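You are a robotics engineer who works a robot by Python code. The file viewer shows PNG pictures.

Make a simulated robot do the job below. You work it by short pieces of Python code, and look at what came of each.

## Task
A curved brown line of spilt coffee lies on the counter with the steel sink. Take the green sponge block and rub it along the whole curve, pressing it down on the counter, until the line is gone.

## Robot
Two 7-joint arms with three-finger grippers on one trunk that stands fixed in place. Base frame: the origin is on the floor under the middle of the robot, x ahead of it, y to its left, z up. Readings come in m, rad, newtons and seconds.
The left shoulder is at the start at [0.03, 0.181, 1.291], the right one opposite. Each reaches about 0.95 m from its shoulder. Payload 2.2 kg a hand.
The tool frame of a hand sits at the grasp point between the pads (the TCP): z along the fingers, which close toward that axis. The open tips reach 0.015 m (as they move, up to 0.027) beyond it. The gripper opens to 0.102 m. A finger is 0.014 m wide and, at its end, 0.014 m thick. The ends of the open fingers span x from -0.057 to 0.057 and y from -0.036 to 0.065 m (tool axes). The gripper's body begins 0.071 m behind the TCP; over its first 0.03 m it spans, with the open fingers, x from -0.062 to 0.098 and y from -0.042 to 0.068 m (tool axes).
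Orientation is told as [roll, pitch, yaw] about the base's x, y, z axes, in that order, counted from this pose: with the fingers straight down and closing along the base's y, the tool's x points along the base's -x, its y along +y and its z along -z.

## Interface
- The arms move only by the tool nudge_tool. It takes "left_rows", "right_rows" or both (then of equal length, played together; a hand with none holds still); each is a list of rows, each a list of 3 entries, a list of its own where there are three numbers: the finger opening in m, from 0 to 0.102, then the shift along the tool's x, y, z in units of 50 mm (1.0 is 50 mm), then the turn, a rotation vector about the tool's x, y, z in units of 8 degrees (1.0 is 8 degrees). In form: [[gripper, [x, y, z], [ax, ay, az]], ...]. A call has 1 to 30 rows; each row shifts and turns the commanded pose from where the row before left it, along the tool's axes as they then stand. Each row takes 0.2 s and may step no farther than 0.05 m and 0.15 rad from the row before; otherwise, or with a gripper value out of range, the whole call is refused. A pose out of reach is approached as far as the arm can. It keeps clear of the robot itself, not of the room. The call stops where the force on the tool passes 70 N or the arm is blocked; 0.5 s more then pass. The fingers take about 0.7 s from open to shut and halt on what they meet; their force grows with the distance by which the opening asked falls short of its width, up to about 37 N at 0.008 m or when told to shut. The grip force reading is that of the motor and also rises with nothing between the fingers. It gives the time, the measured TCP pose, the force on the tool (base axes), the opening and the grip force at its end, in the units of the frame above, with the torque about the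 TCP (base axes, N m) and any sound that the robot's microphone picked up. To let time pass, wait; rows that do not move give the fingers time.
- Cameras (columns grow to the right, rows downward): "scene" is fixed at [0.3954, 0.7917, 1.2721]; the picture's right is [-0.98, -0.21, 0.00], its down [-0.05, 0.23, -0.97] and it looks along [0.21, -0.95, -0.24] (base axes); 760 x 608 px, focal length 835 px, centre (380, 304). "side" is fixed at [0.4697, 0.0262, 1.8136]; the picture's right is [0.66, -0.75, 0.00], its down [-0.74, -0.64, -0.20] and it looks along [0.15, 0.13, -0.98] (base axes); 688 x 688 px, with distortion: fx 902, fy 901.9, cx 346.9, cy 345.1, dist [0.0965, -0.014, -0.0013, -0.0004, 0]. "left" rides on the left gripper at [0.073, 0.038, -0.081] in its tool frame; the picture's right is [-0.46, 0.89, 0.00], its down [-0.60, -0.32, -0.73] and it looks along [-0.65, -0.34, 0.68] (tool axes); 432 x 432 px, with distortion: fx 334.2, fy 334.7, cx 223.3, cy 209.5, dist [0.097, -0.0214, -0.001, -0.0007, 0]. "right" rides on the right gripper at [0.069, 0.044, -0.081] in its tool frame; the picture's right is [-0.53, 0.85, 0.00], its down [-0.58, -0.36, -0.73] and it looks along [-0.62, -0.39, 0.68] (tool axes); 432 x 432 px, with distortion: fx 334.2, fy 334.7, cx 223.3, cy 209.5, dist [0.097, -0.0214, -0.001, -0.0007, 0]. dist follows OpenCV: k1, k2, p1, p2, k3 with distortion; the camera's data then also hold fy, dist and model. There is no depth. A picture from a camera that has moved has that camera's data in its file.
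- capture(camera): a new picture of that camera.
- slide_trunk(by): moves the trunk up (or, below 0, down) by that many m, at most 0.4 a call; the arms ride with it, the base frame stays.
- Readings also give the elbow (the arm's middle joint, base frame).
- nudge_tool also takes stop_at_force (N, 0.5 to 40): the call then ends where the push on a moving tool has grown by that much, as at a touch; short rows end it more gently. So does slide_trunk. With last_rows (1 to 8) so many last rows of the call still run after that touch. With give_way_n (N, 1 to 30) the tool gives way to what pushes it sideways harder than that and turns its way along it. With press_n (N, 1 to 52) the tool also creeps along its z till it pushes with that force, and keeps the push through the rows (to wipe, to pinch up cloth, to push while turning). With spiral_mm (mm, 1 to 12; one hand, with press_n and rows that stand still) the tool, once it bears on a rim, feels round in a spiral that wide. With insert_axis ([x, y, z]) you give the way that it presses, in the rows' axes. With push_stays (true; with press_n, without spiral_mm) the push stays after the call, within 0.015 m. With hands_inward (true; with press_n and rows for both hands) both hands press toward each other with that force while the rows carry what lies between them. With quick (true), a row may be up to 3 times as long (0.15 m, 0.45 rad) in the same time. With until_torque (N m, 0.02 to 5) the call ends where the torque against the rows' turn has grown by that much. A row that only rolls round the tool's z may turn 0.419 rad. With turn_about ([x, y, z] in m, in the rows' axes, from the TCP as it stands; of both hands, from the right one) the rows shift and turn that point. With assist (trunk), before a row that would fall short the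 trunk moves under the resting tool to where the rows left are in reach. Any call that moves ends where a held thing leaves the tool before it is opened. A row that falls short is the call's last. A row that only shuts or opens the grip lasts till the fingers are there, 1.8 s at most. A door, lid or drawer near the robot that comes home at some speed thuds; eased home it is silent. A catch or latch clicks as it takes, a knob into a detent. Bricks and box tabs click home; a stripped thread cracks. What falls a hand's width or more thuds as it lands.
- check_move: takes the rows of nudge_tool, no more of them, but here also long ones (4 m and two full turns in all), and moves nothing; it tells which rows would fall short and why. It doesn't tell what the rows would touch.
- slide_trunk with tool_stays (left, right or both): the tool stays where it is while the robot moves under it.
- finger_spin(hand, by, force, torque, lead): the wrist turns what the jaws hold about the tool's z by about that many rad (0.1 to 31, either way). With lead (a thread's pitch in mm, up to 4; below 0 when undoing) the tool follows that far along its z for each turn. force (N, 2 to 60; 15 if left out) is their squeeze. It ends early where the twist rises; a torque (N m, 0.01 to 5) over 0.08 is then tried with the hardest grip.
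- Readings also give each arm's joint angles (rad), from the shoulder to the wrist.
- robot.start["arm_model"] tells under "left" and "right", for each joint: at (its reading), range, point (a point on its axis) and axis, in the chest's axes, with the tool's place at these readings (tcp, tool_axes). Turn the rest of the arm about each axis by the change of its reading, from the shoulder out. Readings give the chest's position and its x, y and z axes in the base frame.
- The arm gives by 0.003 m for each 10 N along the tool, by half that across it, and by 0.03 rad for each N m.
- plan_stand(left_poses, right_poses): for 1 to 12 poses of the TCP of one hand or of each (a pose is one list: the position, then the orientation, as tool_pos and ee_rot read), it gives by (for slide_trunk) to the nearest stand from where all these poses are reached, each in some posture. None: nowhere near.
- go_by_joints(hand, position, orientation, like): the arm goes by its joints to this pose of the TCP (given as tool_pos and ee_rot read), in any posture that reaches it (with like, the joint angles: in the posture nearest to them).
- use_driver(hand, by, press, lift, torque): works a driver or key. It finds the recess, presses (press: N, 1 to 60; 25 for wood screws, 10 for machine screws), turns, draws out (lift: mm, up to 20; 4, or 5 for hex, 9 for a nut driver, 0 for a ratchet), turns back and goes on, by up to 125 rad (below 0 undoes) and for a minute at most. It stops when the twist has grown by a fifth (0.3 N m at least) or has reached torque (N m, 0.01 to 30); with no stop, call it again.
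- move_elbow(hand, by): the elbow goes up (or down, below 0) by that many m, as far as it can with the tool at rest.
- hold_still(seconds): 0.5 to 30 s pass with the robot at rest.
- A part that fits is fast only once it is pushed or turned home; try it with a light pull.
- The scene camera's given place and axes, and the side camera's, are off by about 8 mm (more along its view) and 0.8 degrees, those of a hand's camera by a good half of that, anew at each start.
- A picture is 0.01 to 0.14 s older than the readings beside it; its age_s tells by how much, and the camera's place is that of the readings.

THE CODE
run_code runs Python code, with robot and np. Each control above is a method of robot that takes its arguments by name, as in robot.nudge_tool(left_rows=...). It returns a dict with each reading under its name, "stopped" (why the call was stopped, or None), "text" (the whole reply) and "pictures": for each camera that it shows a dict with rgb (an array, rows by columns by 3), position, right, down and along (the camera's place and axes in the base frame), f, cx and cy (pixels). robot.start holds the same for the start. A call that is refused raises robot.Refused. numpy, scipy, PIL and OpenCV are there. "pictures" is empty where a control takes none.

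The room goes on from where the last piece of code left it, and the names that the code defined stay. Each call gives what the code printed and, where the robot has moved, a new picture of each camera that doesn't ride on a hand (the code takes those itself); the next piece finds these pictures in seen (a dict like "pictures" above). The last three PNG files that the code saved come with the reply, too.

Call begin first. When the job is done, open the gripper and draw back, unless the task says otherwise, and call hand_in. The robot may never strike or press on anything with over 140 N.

Request:
begin()

```text
The code runs in /workdir/runs/start0.
clock: 0.0
left_tool_pos: [0.6042, 0.3744, 1.1906]
left_ee_rot: [0.001, 0.003, 0.002]
left_contact_force: [0.6, -0.4, 0.1]
left_ft_torque: [0.07, -0.03, 0.02]
left_grip_width: 0.1002
left_grasp_force: 0.0
left_joint angles: [0.232, 0.644, -0.04, 1.344, -0.377, 1.136, -0.082]
left_elbow: [0.2734, 0.3308, 1.5371]
right_tool_pos: [0.5498, -0.1513, 1.2321]
right_ee_rot: [0.0, 0.001, -0.001]
right_contact_force: [-0.4, -0.2, -0.3]
right_ft_torque: [0.01, -0.01, -0.01]
right_grip_width: 0.0995
right_grasp_force: 0.0
right_joint angles: [-0.168, 0.468, 0.063, 1.62, -0.393, 1.084, 0.368]
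right_elbow: [0.2388, -0.2535, 1.5959]
trunk travel left (down, up): [-0.375, 0.165]
chest position: [0.0038, 0.0013, 1.2896]
chest axes: [[1.0, 0.0002, -0.0035], [-0.0002, 1.0, -0.0007], [0.0035, 0.0007, 1.0]]
at 0 s; pictures: scene, side
```

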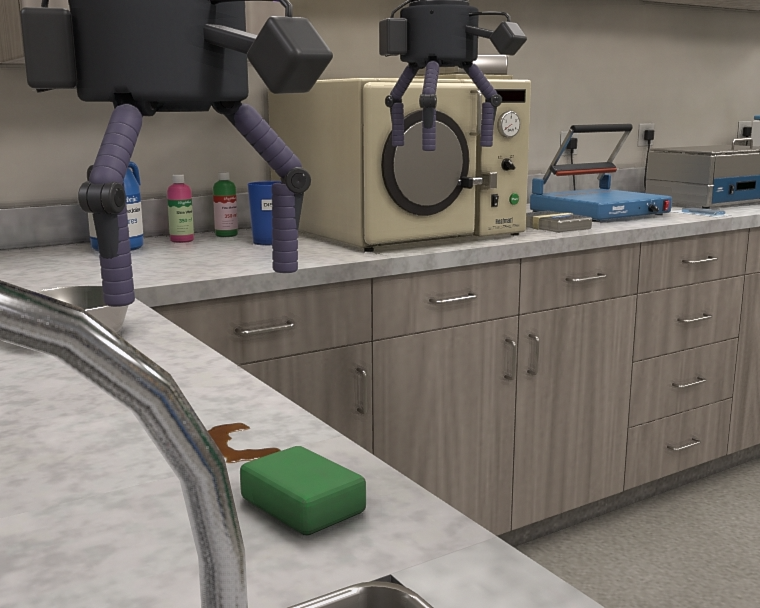

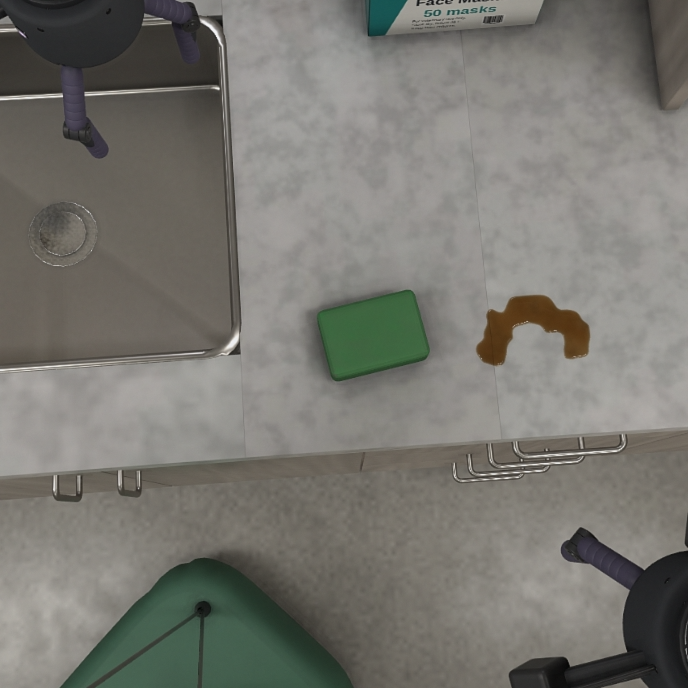

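```python
import cv2
from PIL import Image
print(robot.start.keys())
P=robot.start['pictures']
for k,v in P.items():
    print(k,{a:b for a,b in v.items() if a!='rgb'})
print(robot.start['arm_model'])
for c in ['left','right']:
    r=robot.capture(camera=c)
    p=r['pictures'][c]
    print({a:b for a,b in p.items() if a!='rgb'})
    Image.fromarray(p['rgb']).resize((864,864),Image.LANCZOS).save(f'{c}.png')
```

```text
dict_keys(['stopped', 'text', 'clock', 'left_tool_pos', 'left_ee_rot', 'left_contact_force', 'left_ft_torque', 'left_grip_width', 'left_grasp_force', 'left_joint angles', 'left_elbow', 'right_tool_pos', 'right_ee_rot', 'right_contact_force', 'right_ft_torque', 'right_grip_width', 'right_grasp_force', 'right_joint angles', 'right_elbow', 'trunk travel left (down, up)', 'chest position', 'chest axes', 'pictures', 'arm_model'])
scene {'position': array([0.3954, 0.7917, 1.2721]), 'right': array([-0.9772, -0.2125,  0.    ]), 'down': array([-0.0504,  0.2319, -0.9714]), 'along': array([ 0.2065, -0.9492, -0.2373]), 'f': 835.2, 'cx': 380.0, 'cy': 304.0, 'age_s': 0.113}
right {'position': array([ 0.4812, -0.1066,  1.3119]), 'right': array([ 0.5333,  0.846 , -0.0017]), 'down': array([ 0.5778, -0.3628,  0.7311]), 'along': array([ 0.6179, -0.3908, -0.6823]), 'f': 334.2, 'cx': 223.3, 'cy': 209.5, 'fy': 334.7, 'dist': array([ 0.097 , -0.0214, -0.001 , -0.0007,  0.    ]), 'model': 'radial', 'age_s': 0.097}
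left {'position': array([0.5336, 0.4122, 1.2737]), 'right': array([ 4.637e-01,  8.860e-01, -2.000e-04]), 'down': array([ 0.6051, -0.3165,  0.7305]), 'along': array([ 0.6472, -0.3389, -0.6828]), 'f': 334.2, 'cx': 223.3, 'cy': 209.5, 'fy': 334.7, 'dist': array([ 0.097 , -0.0214, -0.001 , -0.0007,  0.    ]), 'model': 'radial', 'age_s': 0.098}
side {'position': array([0.4697, 0.0262, 1.8136]), 'right': array([ 0.6565, -0.7543,  0.    ]), 'down': array([-0.7392, -0.6433, -0.1994]), 'along': array([ 0.1504,  0.1309, -0.9799]), 'f': 902.0, 'cx': 346.9, 'cy': 345.1, 'fy': 901.9, 'dist': array([ 0.0965, -0.014 , -0.0013, -0.0004,  0.    ]), 'model': 'radial', 'age_s': 0.094}
{'left': {'at': [0.23283, 0.64368, -0.03997, 1.3439, -0.37612, 1.13551, -0.0829], 'range': [[-2.25147, 2.25147], [-1.46608, 2.05949], [-0.45379, 1.65806], [0.03491, 2.56563], [-2.86234, 2.86234], [-2.00713, 2.00713], [-3.00197, 3.00197]], 'point': [[0.026, 0.123, -0.1558], [0.0254, 0.1804, 0.0016], [0.1343, 0.256, 0.1338], [0.2677, 0.3311, 0.2479], [0.3815, 0.3546, 0.234], [0.5944, 0.3724, 0.1362], [0.5949, 0.3725, 0.0662]], 'axis': [[-0.0033, 0.3423, 0.9396], [-0.2296, 0.9142, -0.3338], [-0.2296, 0.9142, -0.3338], [-0.2296, 0.9142, -0.3338], [-0.9062, -0.0756, 0.4161], [-0.0831, 0.9965, 0.0002], [-0.0061, -0.0007, 1.0]], 'slides': [False, False, False, False, False, False, False], 'tcp': [0.5958, 0.3726, -0.0923], 'tool_axes': [[-1.0, -0.0003, -0.0061], [-0.0003, 1.0, 0.0007], [0.0061, 0.0007, -1.0]]}, 'right': {'at': [-0.16703, 0.46722, 0.06248, 1.61949, -0.39218, 1.08385, 0.36739], 'range': [[-2.25147, 2.25147], [-1.46608, 2.05949], [-0.45379, 1.65806], [0.03491, 2.56563], [-2.86234, 2.86234], [-2.00713, 2.00713], [-3.00197, 3.00197]], 'point': [[0.026, -0.1246, -0.156], [0.0254, -0.1821, 0.0013], [0.108,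 -0.2264, 0.1634], [0.2331, -0.2554, 0.3048], [0.345, -0.2278, 0.2848], [0.5394, -0.153, 0.176], [0.5398, -0.1529, 0.106]], 'axis': [[0.0033, 0.3435, -0.9391], [-0.1675, 0.9261, 0.3382], [-0.1675, 0.9261, 0.3382], [-0.1675, 0.9261, 0.3382], [0.8273, 0.3186, -0.4627], [-0.3597, 0.9331, -0.0007], [0.0059, 0.0015, -1.0]], 'slides': [False, False, False, False, False, False, False], 'tcp': [0.5407, -0.1526, -0.0525], 'tool_axes': [[-1.0, -0.0005, -0.0059], [-0.0005, 1.0, 0.0015], [0.0059, 0.0015, -1.0]]}}
{'position': array([0.5336, 0.4122, 1.2737]), 'right': array([ 4.637e-01,  8.860e-01, -2.000e-04]), 'down': array([ 0.6051, -0.3165,  0.7305]), 'along': array([ 0.6472, -0.3389, -0.6828]), 'f': 334.2, 'cx': 223.3, 'cy': 209.5, 'fy': 334.7, 'dist': array([ 0.097 , -0.0214, -0.001 , -0.0007,  0.    ]), 'model': 'radial', 'age_s': 0.098}
{'position': array([ 0.4812, -0.1066,  1.3119]), 'right': array([ 0.5333,  0.846 , -0.0017]), 'down': array([ 0.5778, -0.3628,  0.7311]), 'along': array([ 0.6179, -0.3908, -0.6823]), 'f': 334.2, 'cx': 223.3, 'cy': 209.5, 'fy': 334.7, 'dist': array([ 0.097 , -0.0214, -0.001 , -0.0007,  0.    ]), 'model': 'radial', 'age_s': 0.097}
at 0 s; pictures: left.png, right.png
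```

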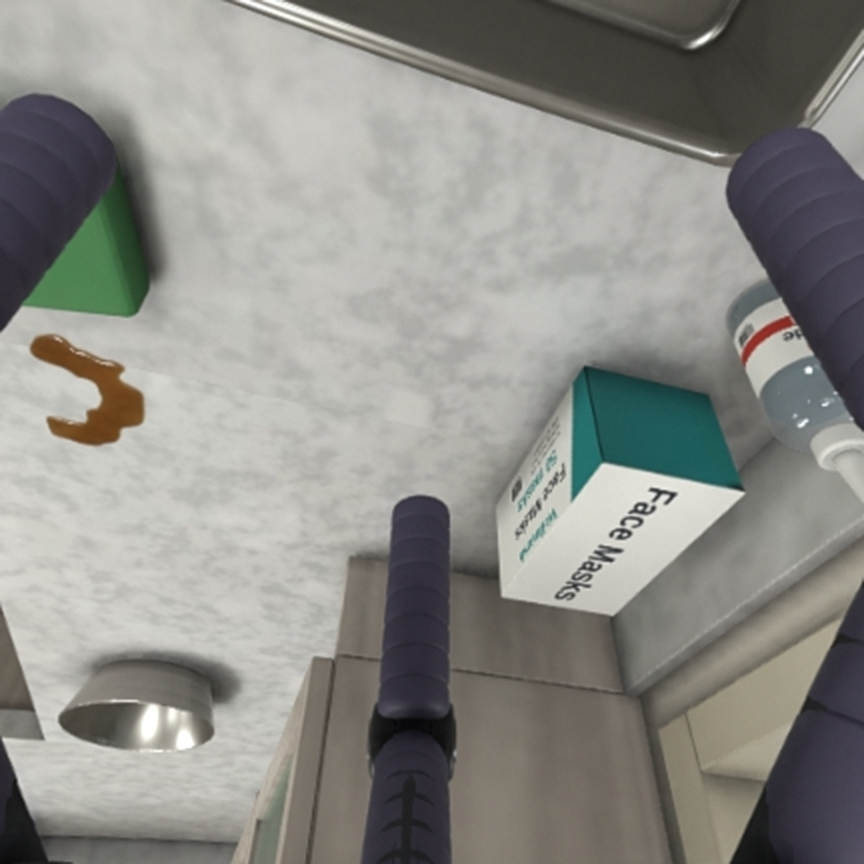

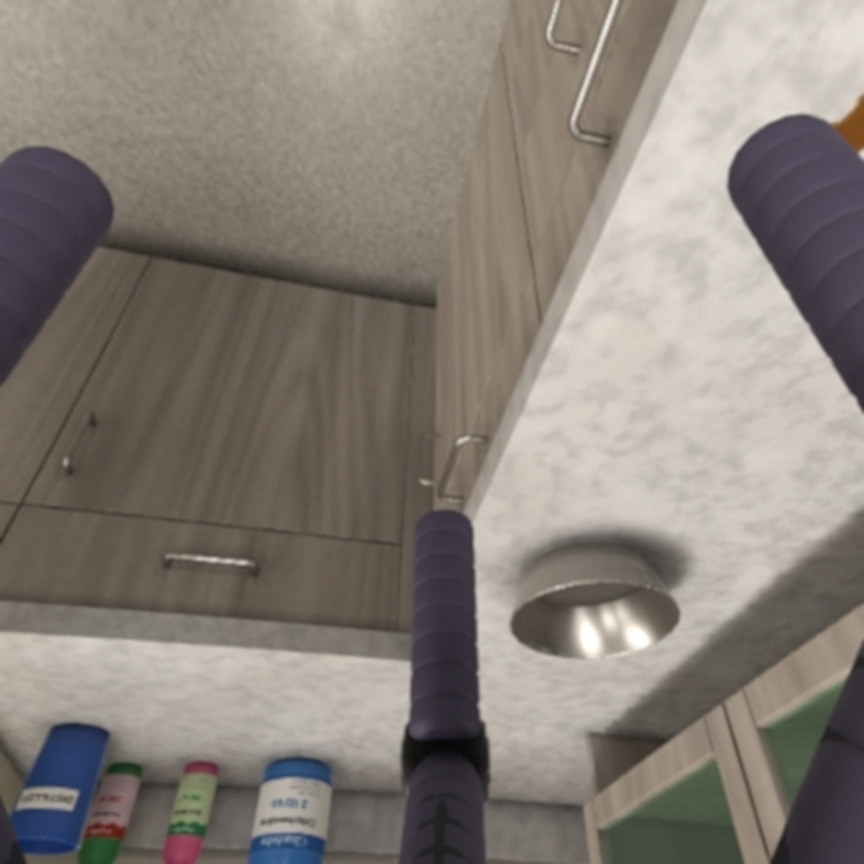

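```python
from scipy.spatial.transform import Rotation as Rot
def K(p): return np.array([[p['f'],0,p['cx']],[0,p.get('fy',p['f']),p['cy']],[0,0,1.]])
def ray(p,u,v):
    d=np.array(p.get('dist',np.zeros(5)),float)
    n=cv2.undistortPoints(np.array([[[u,v]]],float),K(p),d)[0,0]
    r=n[0]*np.array(p['right'])+n[1]*np.array(p['down'])+np.array(p['along'])
    return np.array(p['position']),r/np.linalg.norm(r)
def onz(p,u,v,z):
    o,r=ray(p,u,v); return o+r*(z-o[2])/r[2]
def proj(p,X):
    X=np.atleast_2d(np.array(X,float))
    R=np.array([p['right'],p['down'],p['along']])
    c=(X-np.array(p['position']))@R.T
    return cv2.projectPoints(c,np.zeros(3),np.zeros(3),K(p),np.array(p.get('dist',np.zeros(5)),float))[0][:,0]
def tri(obs):
    A=np.zeros((3,3));b=np.zeros(3);rs=[]
    for p,u,v in obs:
        o,r=ray(p,u,v);M=np.eye(3)-np.outer(r,r);A+=M;b+=M@o;rs.append((o,M))
    X=np.linalg.solve(A,b)
    return X,[round(float(np.linalg.norm(M@(X-o))),4) for o,M in rs]
def crop(p,box,s,name):
    im=Image.fromarray(p['rgb']).crop(box); im=im.resize((im.width*s,im.height*s),Image.BICUBIC); im.save(name)
P0=robot.start['pictures']
crop(P0['scene'],(190,400,390,550),5,'a.png')
crop(P0['side'],(300,260,620,410),4,'b.png')
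crop(P0['left'],(0,60,130,240),6,'c.png')
```

```text
at 0 s; pictures: a.png, b.png, c.png
```

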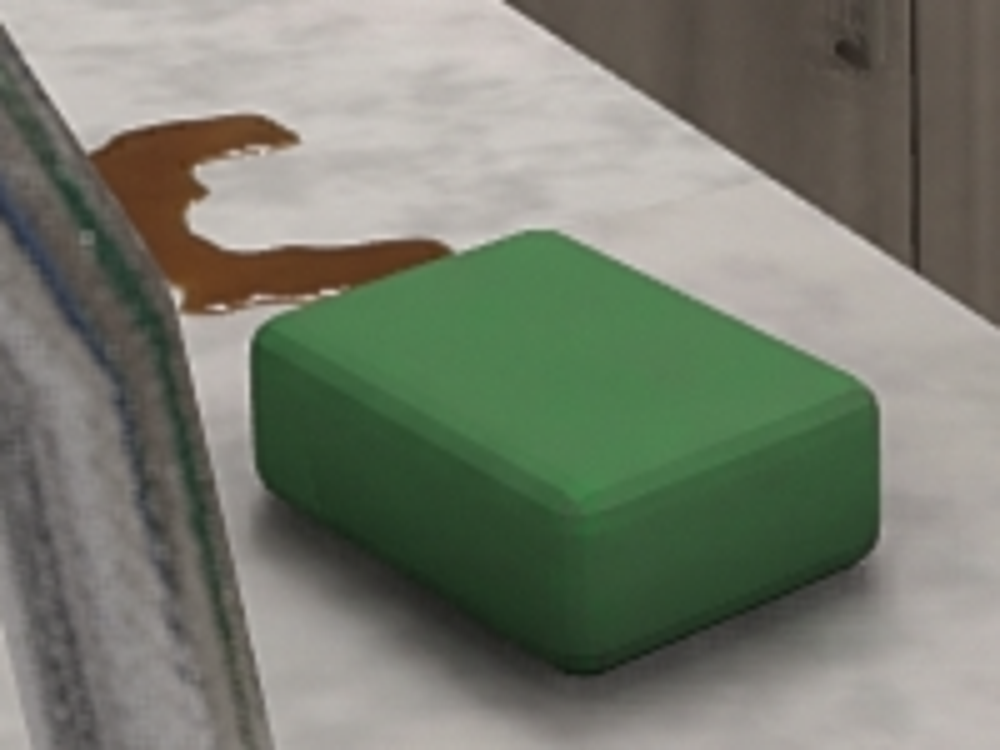

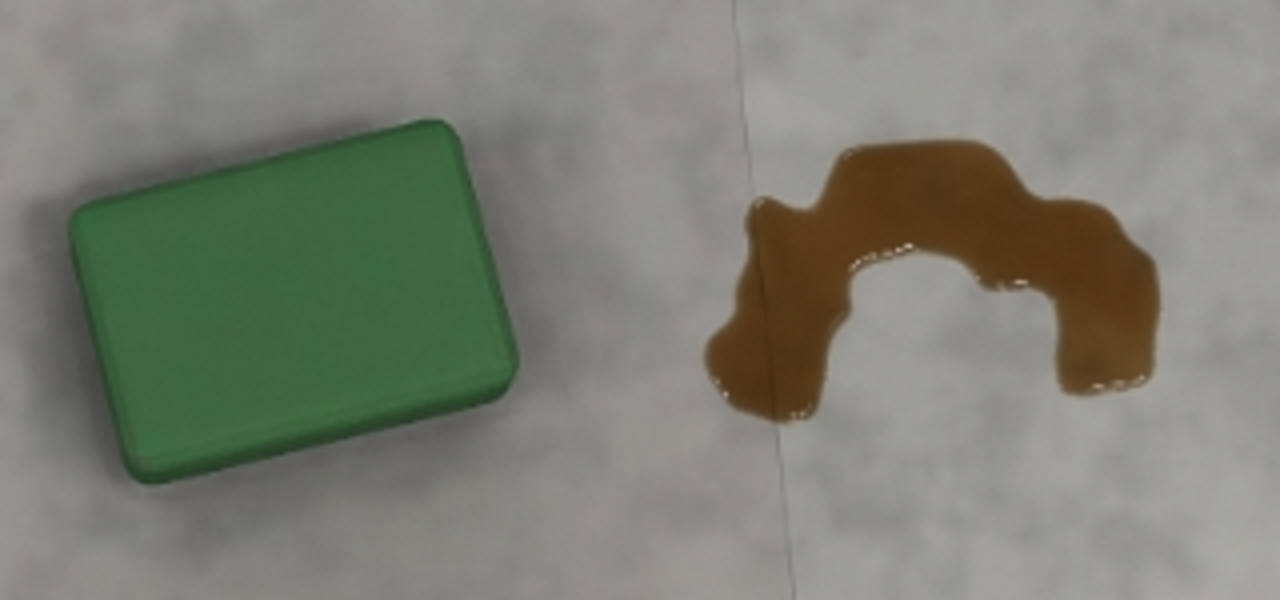

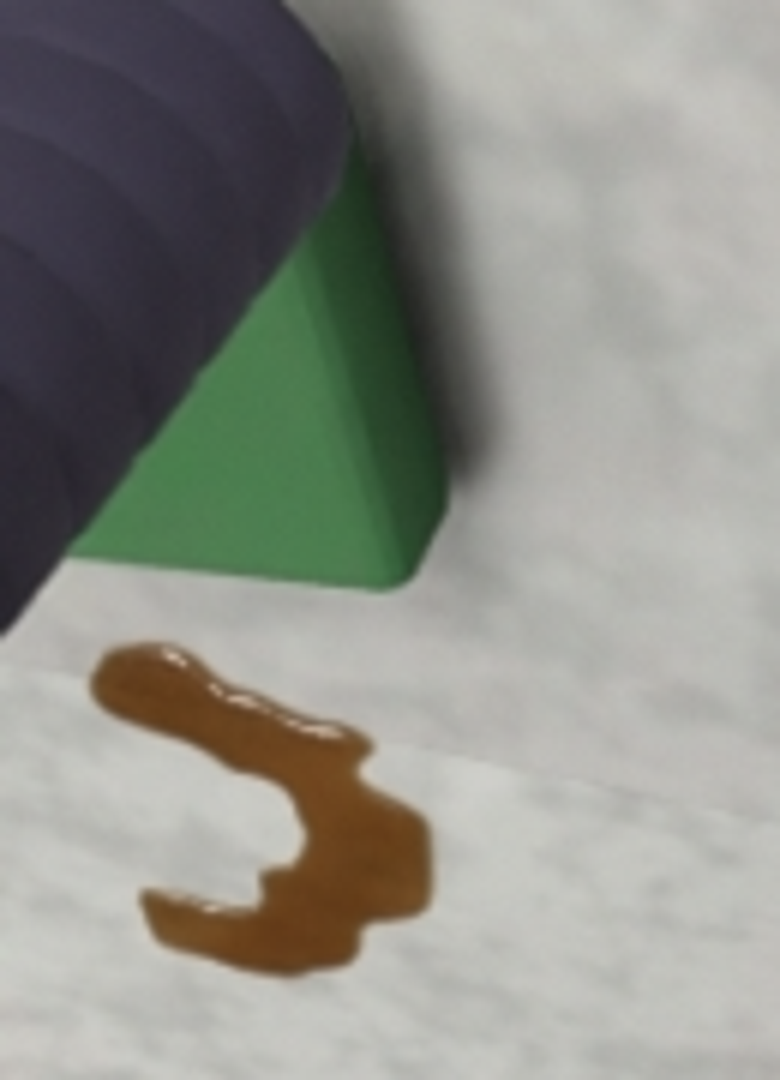

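```python
sc=lambda u,v:(P0['scene'],190+u/5-.5,400+v/5-.5)
sd=lambda u,v:(P0['side'],300+u/4-.5,260+v/4-.5)
lf=lambda u,v:(P0['left'],u/6-.5,60+v/6-.5)
for n,o in dict(TL=[sc(580,505),sd(78,215)],TR=[sc(262,335),sd(445,125),lf(400,578)],BR=[sc(545,236),sd(510,365)],BL=[sc(872,392),sd(138,462)],
  spike=[sc(185,310),sd(760,200),lf(372,745)],tip=[sc(298,140),sd(1065,390),lf(142,890)],notch=[sc(208,192),sd(985,287),lf(262,873)]).items():
    print(n,tri(o), tri(o[:2]), tri(o[1:]) if len(o)>2 else '')
```

```text
TL (array([0.60034591, 0.1815626 , 0.94820489]), [0.0084, 0.0084]) (array([0.60034591, 0.1815626 , 0.94820489]), [0.0084, 0.0084]) 
TR (array([0.67584785, 0.12755653, 0.94753953]), [0.0065, 0.0098, 0.0033]) (array([0.67751958, 0.12790675, 0.94756656]), [0.0081, 0.0081]) (array([0.67847016, 0.12867949, 0.94968639]), [0.0065, 0.0065])
BR (array([0.6405    , 0.07692261, 0.94882082]), [0.0091, 0.0091]) (array([0.6405    , 0.07692261, 0.94882082]), [0.0091, 0.0091]) 
BL (array([0.56299651, 0.13012091, 0.94832072]), [0.009, 0.009]) (array([0.56299651, 0.13012091, 0.94832072]), [0.009, 0.009]) 
spike (array([0.72107241, 0.05791348, 0.91742278]), [0.0066, 0.0095, 0.0029]) (array([0.72254091, 0.05831402, 0.91738425]), [0.0081, 0.0081]) (array([0.72367789, 0.05911849, 0.91960809]), [0.0062, 0.0062])
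tip (array([ 0.73165611, -0.03045891,  0.91785132]), [0.0075, 0.0105, 0.003]) (array([ 0.73310698, -0.03031134,  0.9183264 ]), [0.009, 0.009]) (array([ 0.73507277, -0.02931024,  0.91897222]), [0.0068, 0.0068])
notch (array([7.39973257e-01, 8.95589604e-04, 9.17918850e-01]), [0.0073, 0.0099, 0.0027]) (array([0.74130286, 0.00117589, 0.91805324]), [0.0086, 0.0086]) (array([0.7430349 , 0.00214498, 0.91968043]), [0.0063, 0.0063])
at 0 s; pictures: none, as the robot has not moved
```

```python
R0=np.diag([-1.,1,-1])
def RM(rpy): return Rot.from_euler('xyz',rpy).as_matrix()@R0
S=dict(robot.start)
def upd(r,show=True,h='left'):
    for k,v in r.items():
        if k!='pictures': S[k]=v
    if show:
        print('t',r.get('clock'),'stop',r['stopped'],'pos',S[h+'_tool_pos'],'rot',S[h+'_ee_rot'],'F',S[h+'_contact_force'],'T',S[h+'_ft_torque'],'w',S[h+'_grip_width'],'g',S[h+'_grasp_force'])
    return r
def rows_to(h,pos,rpy,g,step=0.03,astep=0.1,p0=None,R=None):
    p0=np.array(S[h+'_tool_pos']) if p0 is None else np.array(p0)
    R=RM(S[h+'_ee_rot']) if R is None else R
    R1=RM(rpy); d=np.array(pos)-p0
    rv=Rot.from_matrix(R.T@R1).as_rotvec()
    n=int(max(1,np.ceil(np.linalg.norm(d)/step),np.ceil(np.linalg.norm(rv)/astep)))
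    rows=[]
    for i in range(n):
        rows.append([g,(R.T@d/n/0.05).tolist(),(rv/n/np.radians(8)).tolist()])
        R=R@Rot.from_rotvec(rv/n).as_matrix()
    return rows
def go(h,pos,rpy,g,step=0.03,astep=0.1,**kw):
    rows=rows_to(h,pos,rpy,g,step,astep)
    return upd(robot.nudge_tool(**{h+'_rows':rows},**kw),h=h)
def cap(c,name=None,s=2):
    p=robot.capture(camera=c)['pictures'][c]
    if name: Image.fromarray(p['rgb']).resize((p['rgb'].shape[1]*s,p['rgb'].shape[0]*s),Image.BICUBIC).save(name)
    return p
print('cabinet corner',onz(P0['side'],665,108,0.918),'mask box',onz(P0['side'],370,36,0.918),onz(P0['side'],538,24,0.918))
print('edge',onz(P0['side'],245,458,0.918),onz(P0['side'],680,427,0.918))
YAW=np.radians(-5)
rows=rows_to('left',[0.615,0.135,1.06],[0,0,YAW],0.102)
print(robot.check_move(left_rows=rows)['text'])
print(robot.plan_stand(left_poses=[[0.62,0.13,0.945,0,0,YAW],[0.78,-0.03,0.945,0,0,YAW],[0.72,-0.06,0.945,0,0,YAW]])['text'])
go('left',[0.612,0.2,1.15],[0,0,YAW],0.102)
L1=cap('left','l1.png')
go('left',[0.615,0.135,1.05],[0,0,YAW],0.102)
L2=cap('left','l2.png')
```

```text
cabinet corner [1.01820654 0.06044562 0.918     ] mask box [0.87934371 0.34971545 0.918     ] [1.00706853 0.22185567 0.918     ]
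edge [0.45552339 0.14701076 0.918     ] [ 0.7599709  -0.15508036  0.918     ]
every row is in reach
by: None
t 2.5 stop None pos [0.6111, 0.1986, 1.1522] rot [-0.005, -0.002, -0.086] F [-0.7, 0.2, -0.1] T [0.0, 0.02, -0.03] w 0.1002 g 0.1
t 4.6 stop None pos [0.6143, 0.1357, 1.0496] rot [0.007, -0.004, -0.087] F [1.2, -0.6, 0.9] T [0.02, 0.01, -0.01] w 0.1002 g 0.0
at 5 s; pictures: scene, side, l1.png, l2.png
```

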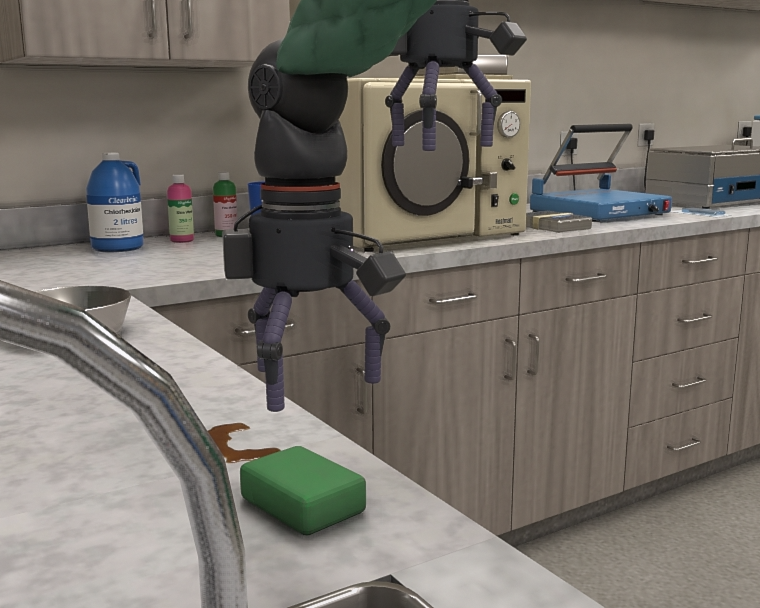

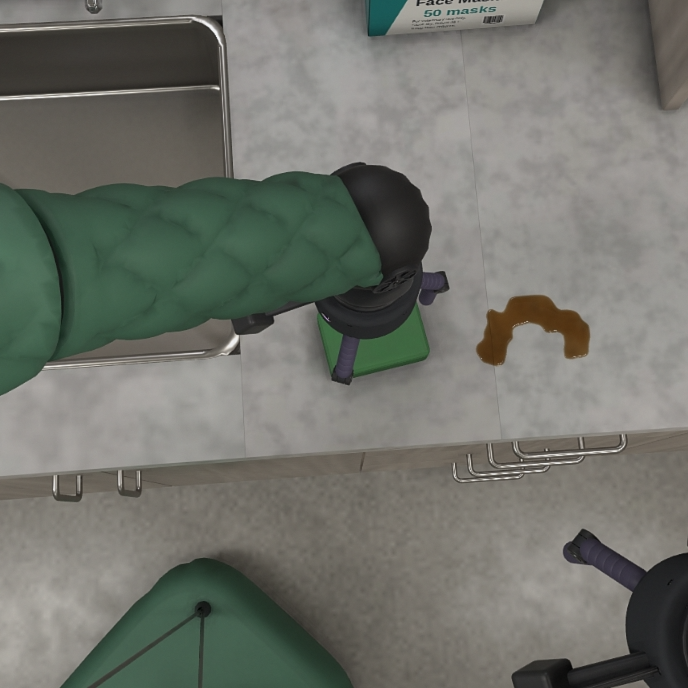

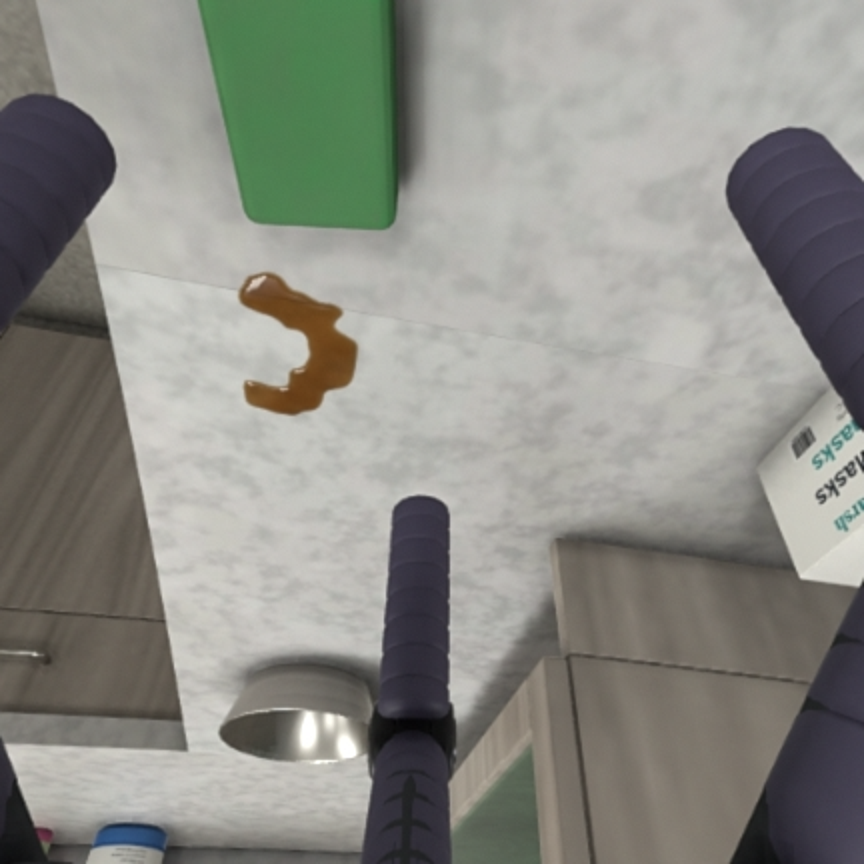

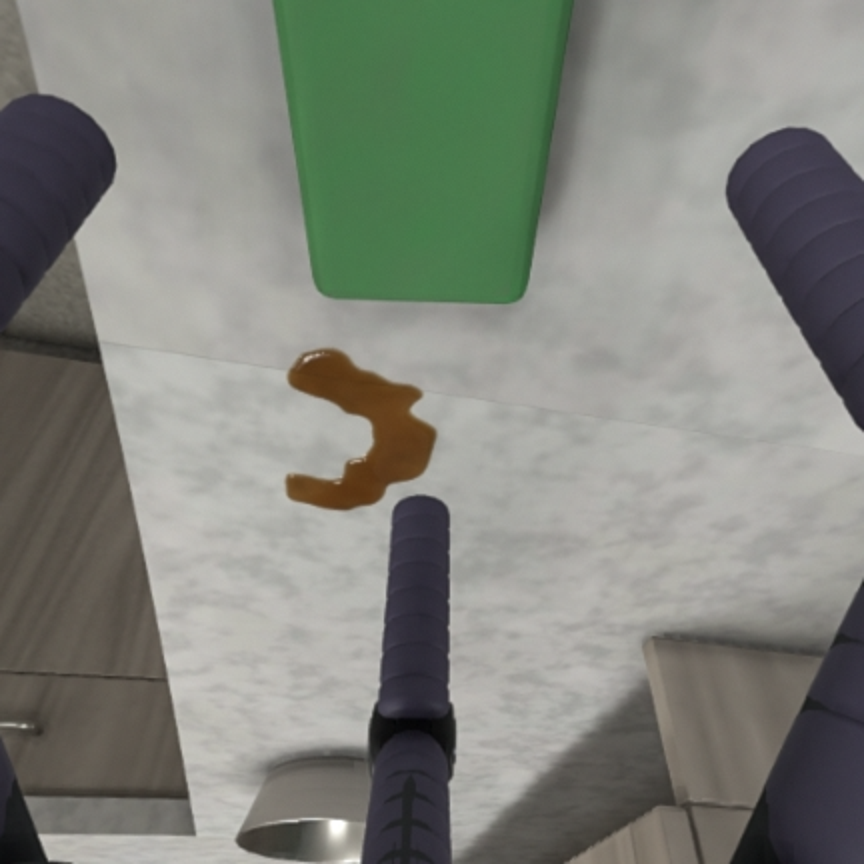

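```python
for pos in [[0.62,0.13,0.945],[0.70,0.04,0.945],[0.76,0.03,0.945],[0.78,-0.03,0.945],[0.72,-0.06,0.945],[0.75,-0.04,0.945]]:
    a=robot.plan_stand(left_poses=[pos+[0,0,YAW]])['text']; b=robot.plan_stand(right_poses=[pos+[0,0,YAW]])['text']
    print(pos,'L',a,'R',b,'|',robot.check_move(left_rows=rows_to('left',pos,[0,0,YAW],0.102))['text'])
h=lambda p,u,v:(p,u/2-.25,v/2-.25)
for n,o in dict(TR=[lf(400,582),h(L1,392,227),h(L2,522,299)],BR=[h(L1,249,220),h(L2,319,294)],
  spike=[lf(372,745),h(L1,342,313),h(L2,422,394)],tip=[lf(142,890),h(L1,246,381),h(L2,288,475)],notch=[lf(262,873),h(L1,292,371),h(L2,347,461)]).items():
    print(n,tri(o))
print(S['left_joint angles'],S['trunk travel left (down, up)'],S['chest position'])
```

```text
[0.62, 0.13, 0.945] L by: -0.1 R by: None | every row is in reach
[0.7, 0.04, 0.945] L by: -0.1 R by: None | every row is in reach
[0.76, 0.03, 0.945] L by: None R by: None | left hand would fall short: row 7 (row 7: the arm is stretched; short by 0.029 m and 0.0 rad; no clear posture reaches the last pose from here; it does with the tool turned by [-0.052, -0.524, 0.0] rad about the base axes; with assist the robot looks for a place from which the rows are in reach)
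[0.78, -0.03, 0.945] L by: None R by: None | left hand would fall short: row 7, 8, 9 (row 7: the arm is stretched; short by 0.017 m and 0.0 rad; no clear posture reaches the last pose from here; with assist the robot looks for a place from which the rows are in reach)
[0.72, -0.06, 0.945] L by: None R by: None | left hand would fall short: row 9 (row 9: the arm is stretched; short by 0.018 m and 0.0 rad; no clear posture reaches the last pose from here; it does with the tool turned by [-0.052, -0.524, 0.0] rad about the base axes; with assist the robot looks for a place from which the rows are in reach)
[0.75, -0.04, 0.945] L by: None R by: None | left hand would fall short: row 8, 9 (row 8: the arm is stretched; short by 0.018 m and 0.0 rad; no clear posture reaches the last pose from here; it does with the tool turned by [-0.052, -0.524, 0.0] rad about the base axes; with assist the robot looks for a place from which the rows are in reach)
TR (array([0.67264063, 0.12833296, 0.95054678]), [0.0008, 0.0001, 0.0007])
BR (array([0.63443138, 0.07456591, 0.95240416]), [0.0006, 0.0006])
spike (array([0.718612  , 0.05619121, 0.91675377]), [0.0004, 0.0005, 0.0006])
tip (array([ 0.72934342, -0.03283613,  0.91639331]), [0.0008, 0.0008, 0.0015])
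notch (array([ 0.73859002, -0.00234243,  0.91548258]), [0.0002, 0.0006, 0.0008])
[-0.07, 0.822, 0.164, 1.393, -0.485, 0.841, 0.325] [-0.375, 0.165] [0.0038, 0.0006, 1.2895]
at 5 s; pictures: scene, side
```

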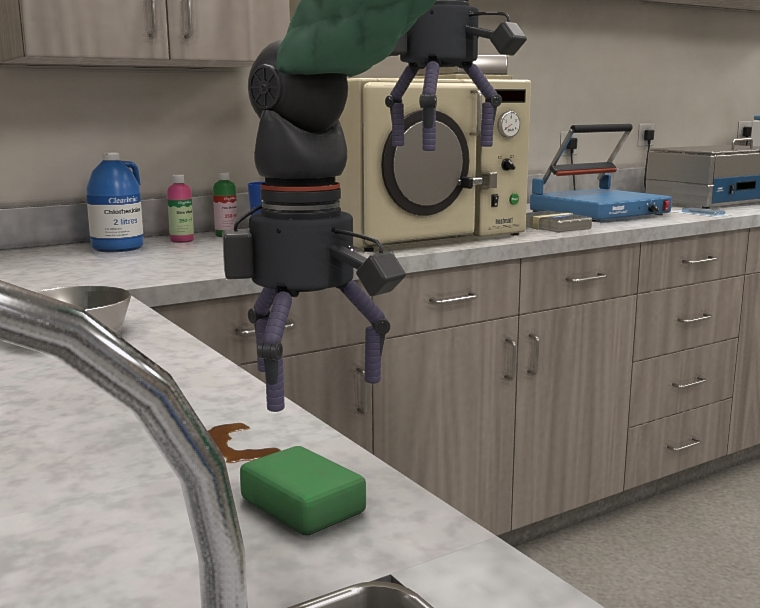

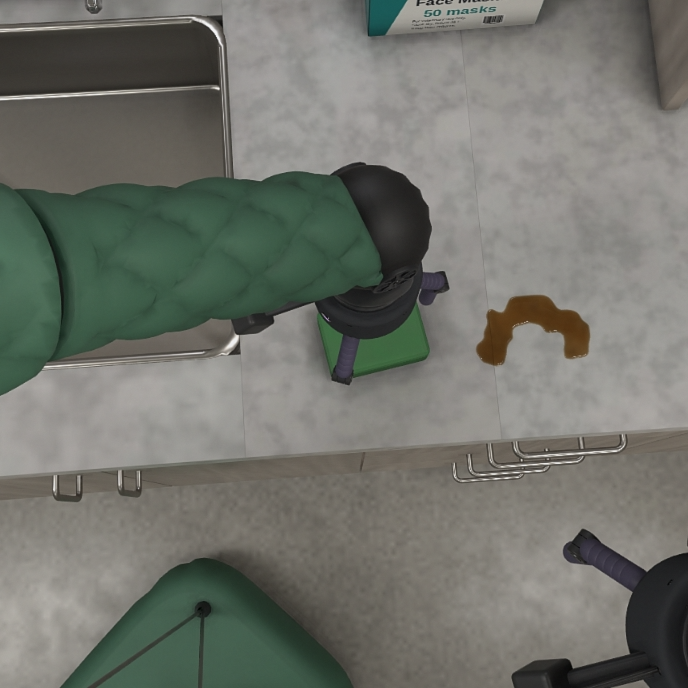

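```python
from scipy.optimize import least_squares
AM=robot.start['arm_model']
def fk(h,q,chest=None,full=False):
    m=AM[h]; T=np.eye(4); pts=[]
    for i in range(7):
        a=np.array(m['axis'][i]);a/=np.linalg.norm(a);p=np.array(m['point'][i])
        pts.append(T[:3,:3]@p+T[:3,3])
        Ri=Rot.from_rotvec(a*(q[i]-m['at'][i])).as_matrix();Ti=np.eye(4);Ti[:3,:3]=Ri;Ti[:3,3]=p-Ri@p
        T=T@Ti
    C=np.array(S['chest axes']).T; c=np.array(S['chest position']) if chest is None else np.array(chest)
    pos=c+C@(T[:3,:3]@np.array(m['tcp'])+T[:3,3]); R=C@T[:3,:3]@np.array(m['tool_axes']).T
    if full: return pos,R,[c+C@p for p in pts]
    return pos,R
print(fk('left',S['left_joint angles']),S['left_tool_pos'])
def ik(h,pos,rpy,dz=0,q0=None,mar=0.02):
    m=AM[h]; rg=np.array(m['range']); Rt=RM(rpy); c=np.array([0.0038,0.001,1.2895+dz])
    q0=np.clip(S[h+'_joint angles'] if q0 is None else q0,rg[:,0]+mar+1e-3,rg[:,1]-mar-1e-3)
    def f(q):
        p,R=fk(h,q,c); return np.r_[p-pos,0.5*Rot.from_matrix(R@Rt.T).as_rotvec()]
    r=least_squares(f,q0,bounds=(rg[:,0]+mar,rg[:,1]-mar),max_nfev=60)
    return r.x,np.linalg.norm(r.fun)
for dz in [0,-0.05,-0.1,-0.15,-0.2,-0.25]:
    out=[]
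    for pos in [[0.76,0.03,0.945],[0.76,-0.035,0.945],[0.80,-0.035,0.945]]:
        for h_ in ['left','right']:
            q,e=ik(h_,np.array(pos),[0,0,YAW],dz); out.append(round(e,4))
    print(dz,out,np.round(ik('left',np.array([0.76,-0.035,0.945]),[0,0,YAW],dz)[0],2))
# coffee outline in base frame from hand picture
def coffee_mask(p):
    im=p['rgb'].astype(float); return ((im[...,0]-im[...,2])>35)&(im[...,0]>im[...,1]+12)
m=coffee_mask(L2); cs,_=cv2.findContours(m.astype(np.uint8),cv2.RETR_EXTERNAL,cv2.CHAIN_APPROX_NONE)
c=max(cs,key=cv2.contourArea)[:,0]
OUT=np.array([onz(L2,u,v,0.916) for u,v in c]); print(np.round(OUT[::10,:2],3).tolist())
```

```text
(array([0.61000376, 0.13578638, 1.05314105]), array([[-0.99642761,  0.08438945,  0.0078668 ],
       [ 0.08443443,  0.99641123,  0.00596729],
       [-0.0073348 ,  0.00661181, -0.99997695]])) [0.6143, 0.1357, 1.0496]
0 [np.float64(0.027), np.float64(0.0399), np.float64(0.0413), np.float64(0.026), np.float64(0.0759), np.float64(0.0614)] [-0.22  1.81 -0.2   0.31 -0.35  1.28  0.24]
-0.05 [np.float64(0.0213), np.float64(0.0343), np.float64(0.0357), np.float64(0.0203), np.float64(0.0706), np.float64(0.056)] [-0.24  1.75 -0.2   0.31 -0.35  1.35  0.24]
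-0.1 [np.float64(0.0187), np.float64(0.0318), np.float64(0.0331), np.float64(0.0178), np.float64(0.0681), np.float64(0.0535)] [-0.26  1.69 -0.2   0.31 -0.34  1.42  0.24]
-0.15 [np.float64(0.0192), np.float64(0.0322), np.float64(0.0336), np.float64(0.0182), np.float64(0.0685), np.float64(0.0539)] [-0.29  1.63 -0.2   0.31 -0.34  1.48  0.24]
-0.2 [np.float64(0.0227), np.float64(0.0357), np.float64(0.037), np.float64(0.0218), np.float64(0.0718), np.float64(0.0573)] [-0.31  1.57 -0.2   0.31 -0.33  1.55  0.24]
-0.25 [np.float64(0.0292), np.float64(0.0422), np.float64(0.0434), np.float64(0.0283), np.float64(0.0779), np.float64(0.0636)] [-0.33  1.5  -0.2   0.31 -0.33  1.61  0.24]
[[0.674, 0.033], [0.675, 0.021], [0.682, 0.011], [0.692, 0.014], [0.701, 0.018], [0.712, 0.021], [0.721, 0.025], [0.734, 0.018], [0.741, 0.004], [0.744, -0.009], [0.746, -0.021], [0.738, -0.027], [0.732, -0.036], [0.745, -0.048], [0.755, -0.042], [0.764, -0.036], [0.771, -0.028], [0.773, -0.015], [0.767, -0.001], [0.766, 0.012], [0.766, 0.025], [0.755, 0.037], [0.744, 0.047], [0.73, 0.044], [0.722, 0.052], [0.711, 0.053], [0.704, 0.047], [0.696, 0.042], [0.685, 0.041], [0.677, 0.037]]
at 5 s; pictures: none, as the robot has not moved
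```

```python
def green_mask(p):
    im=p['rgb'].astype(float); return (im[...,1]>im[...,0]+15)&(im[...,1]>im[...,2]+12)
def outline(p,mask,z,seed=None):
    cs,_=cv2.findContours(mask.astype(np.uint8),cv2.RETR_EXTERNAL,cv2.CHAIN_APPROX_NONE)
    if seed is None: c=max(cs,key=cv2.contourArea)
    else: c=max(cs,key=lambda c:cv2.pointPolygonTest(c,seed,True))
    return np.array([onz(p,u,v,z) for u,v in c[:,0]])
def cen(o):
    M=cv2.moments((o[:,:2]*1000).astype(np.float32)); return np.array([M['m10'],M['m01']])/M['m00']/1000, M['m00']
os_=outline(P0['side'],coffee_mask(P0['side']),0.917,(530,308))
print('coffee centroid side',cen(os_),'L2',cen(outline(L2,coffee_mask(L2),0.917)),'L1',cen(outline(L1,coffee_mask(L1),0.917)))
sp=outline(P0['side'],green_mask(P0['side']),0.947,(373,335))
print('sponge side',cv2.minAreaRect((sp[:,:2]*1000).astype(np.float32)))
sp2=outline(L2,green_mask(L2),0.947); print('sponge L2',cv2.boxPoints(cv2.minAreaRect((sp2[:,:2]*1000).astype(np.float32))),cv2.minAreaRect((sp2[:,:2]*1000).astype(np.float32)))
go('right',[0.46,-0.30,1.28],[0,0,0],0.1)
go('left',[0.615,0.135,1.17],[0,0,np.radians(55)],0.102,astep=0.12)
upd(robot.slide_trunk(by=-0.10))
L3=cap('left','l3.png')
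print('coffee L3',cen(outline(L3,coffee_mask(L3),0.917)))
```

```text
coffee centroid side (array([0.74497414, 0.01701527]), 3947.5835155746026) L2 (array([0.73193257, 0.01274065]), 4008.2648097218353) L1 (array([0.7303775 , 0.01395278]), 3973.846237185491)
sponge side ((627.5714721679688, 129.74630737304688), (72.9644775390625, 100.18653106689453), 55.05220413208008)
sponge L2 [[565.22974 118.60274]
 [637.657    68.10004]
 [678.6196  126.8457 ]
 [606.1924  177.3484 ]] ((621.9246826171875, 122.7242202758789), (71.61698150634766, 88.29631042480469), 55.11239242553711)
t 7.1 stop None pos [0.4569, -0.2995, 1.2812] rot [0.0, 0.001, -0.001] F [0.4, -0.9, 0.5] T [-0.01, -0.03, 0.03] w 0.0995 g 0.2
t 9.4 stop None pos [0.6149, 0.1355, 1.1703] rot [0.008, 0.005, 0.956] F [0.8, -0.2, -0.2] T [0.02, -0.04, 0.02] w 0.1002 g 0.0
t 11.2 stop None pos [0.6142, 0.1348, 1.0725] rot [0.006, 0.005, 0.953] F [0.5, -0.4, 0.7] T [-0.03, 0.0, -0.03] w 0.1002 g 0.0
coffee L3 (array([0.68277674, 0.02096166]), 259.28082547415397)
at 11 s; pictures: scene, side, l3.png
```

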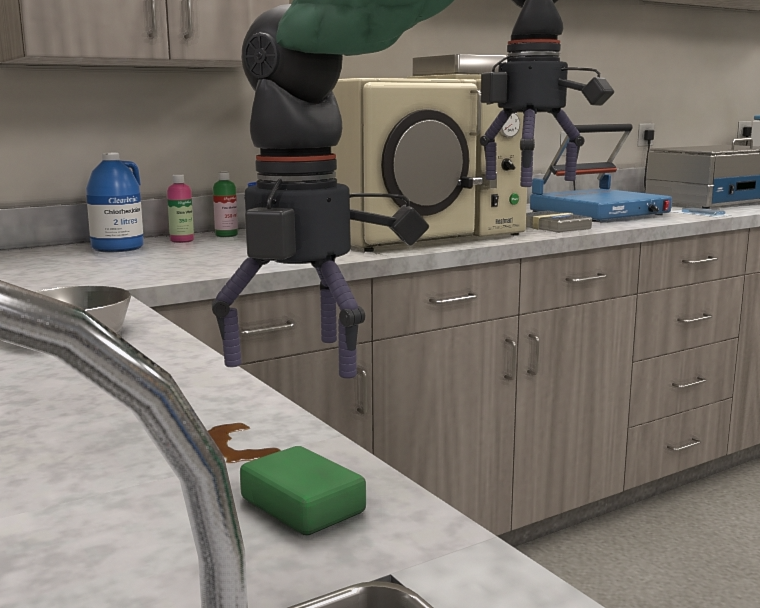

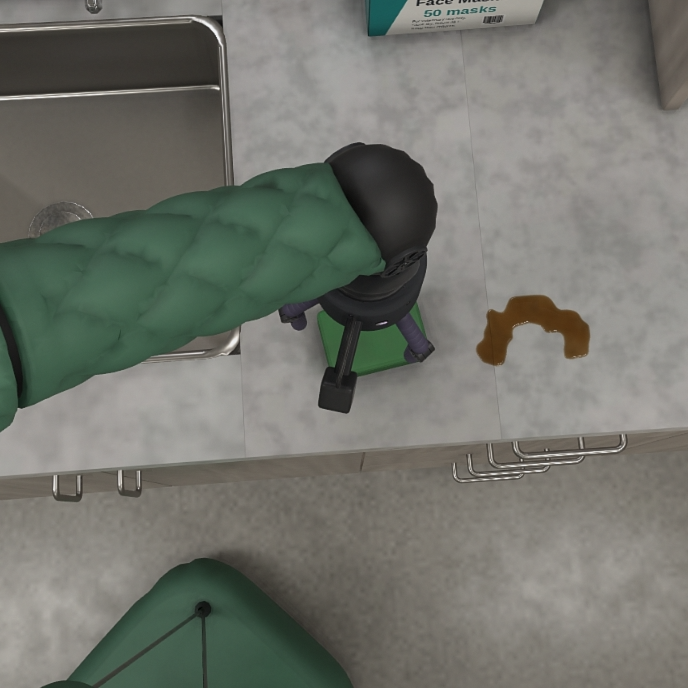

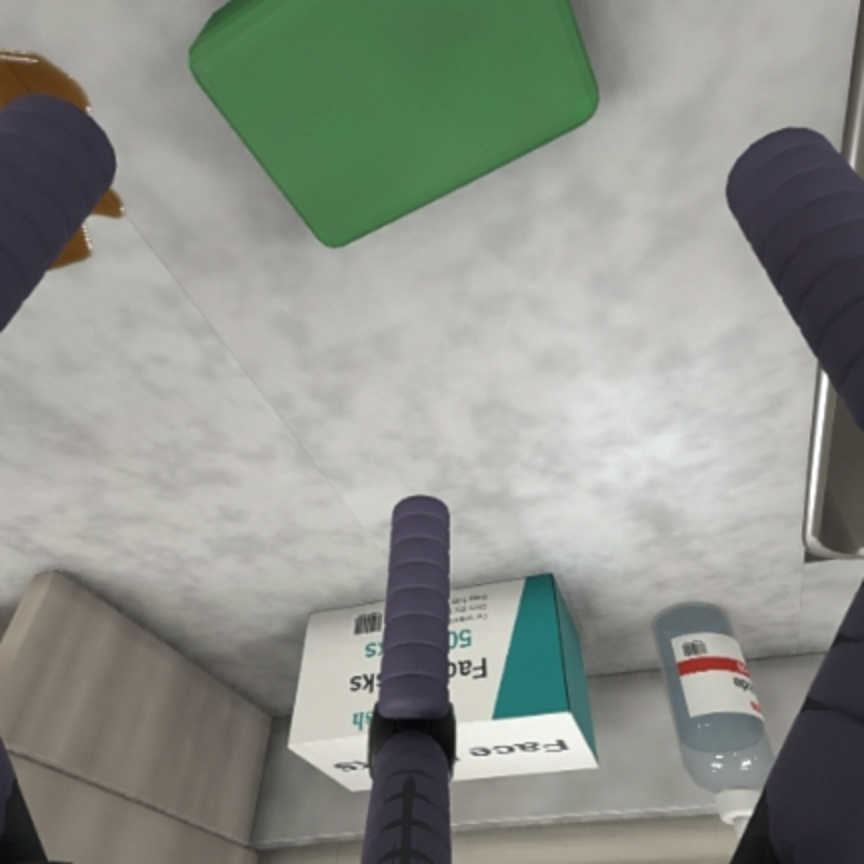

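```python
go('left',[0.565,0.11,1.05],[0,0,np.radians(55)],0.102)
L4=cap('left','l4.png')
from scipy.spatial import ConvexHull
def box_pts(x,y,a,L,W,zt,zb=0.917,r=0.006):
    dirs=[np.array([np.cos(t)*np.cos(s),np.sin(t)*np.cos(s),np.sin(s)]) for t in np.linspace(0,2*np.pi,16,endpoint=False) for s in np.linspace(-np.pi/2,np.pi/2,7)]
    c=np.array([[sx*(L/2-r),sy*(W/2-r),z] for sx in(-1,1) for sy in(-1,1) for z in(zb+r,zt-r)])
    p=(c[:,None]+r*np.array(dirs)[None]).reshape(-1,3)
    return p@Rot.from_euler('z',a).as_matrix().T+[x,y,0]
def sil(p):
    im=p['rgb'].astype(float); m=(im[...,1]>im[...,0]*1.25+2)&(im[...,1]>im[...,2]*1.15+2)
    cs,_=cv2.findContours(m.astype(np.uint8),cv2.RETR_EXTERNAL,cv2.CHAIN_APPROX_NONE)
    c=max(cs,key=cv2.contourArea)[:,0].astype(float); return c[(c[:,1]>2)&(c[:,0]>2)][::3]
def res(par,p,c):
    uv=proj(p,box_pts(*par)); H=ConvexHull(uv)
    return (c@H.equations[:,:2].T+H.equations[:,2]).max(1)+0.5
views=[(p,sil(p)) for p in [L1,L2,L3,L4]]
x0=[0.618,0.127,np.radians(-35),0.1,0.07,0.95]
for vs in [views,views[:2],views[2:]]:
    r=least_squares(lambda x:np.concatenate([res(x,p,c) for p,c in vs]),x0,loss='soft_l1',x_scale=0.01,diff_step=1e-4)
    print(np.round(r.x,4),np.degrees(r.x[2]),np.std(r.fun))
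def lean_rpy(yaw_deg,lean_deg,dir_deg):
    d=np.radians(dir_deg); ax=np.array([np.sin(d),-np.cos(d),0])
    R=Rot.from_rotvec(ax*np.radians(lean_deg))*Rot.from_euler('z',np.radians(yaw_deg))
    return R.as_euler('xyz')
RPY=lean_rpy(55,7,-35); print(RPY,RM(RPY))
for pos in [[0.745,0.03,0.952],[0.75,-0.02,0.952],[0.74,-0.04,0.952],[0.755,-0.03,0.952]]:
    print(pos,robot.check_move(left_rows=rows_to('left',pos,RPY,0.102))['text'])
```

```text
t 12.1 stop None pos [0.5657, 0.1122, 1.0476] rot [-0.009, -0.001, 0.962] F [-0.8, -0.2, 0.1] T [-0.01, 0.01, -0.03] w 0.1002 g 0.0
[ 0.6213  0.1228 -0.6096  0.1019  0.0733  0.946 ] -34.925725049980116 2.0189878410825717
[ 0.6011  0.1376 -0.61    0.1311  0.0697  0.9555] -34.95281594294499 0.5197438452065842
[ 0.6191  0.1216 -0.6151  0.0998  0.0694  0.9531] -35.24090302318747 1.0854006916245795
[-0.12217305  0.          0.95993109] [[-0.57357644 -0.81304621  0.09982952]
 [-0.81915204  0.56930108 -0.06990138]
 [ 0.         -0.12186934 -0.99254615]]
[0.745, 0.03, 0.952] every row is in reach
[0.75, -0.02, 0.952] every row is in reach
[0.74, -0.04, 0.952] every row is in reach
[0.755, -0.03, 0.952] left hand would fall short: row 9 (row 9: the arm is stretched; short by 0.004 m and 0.0 rad; no clear posture reaches the last pose from here; it does with the tool turned by [-0.157, -0.209, 0.0] rad about the base axes; with assist the robot looks for a place from which the rows are in reach)
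at 12 s; pictures: scene, side, l4.png
```

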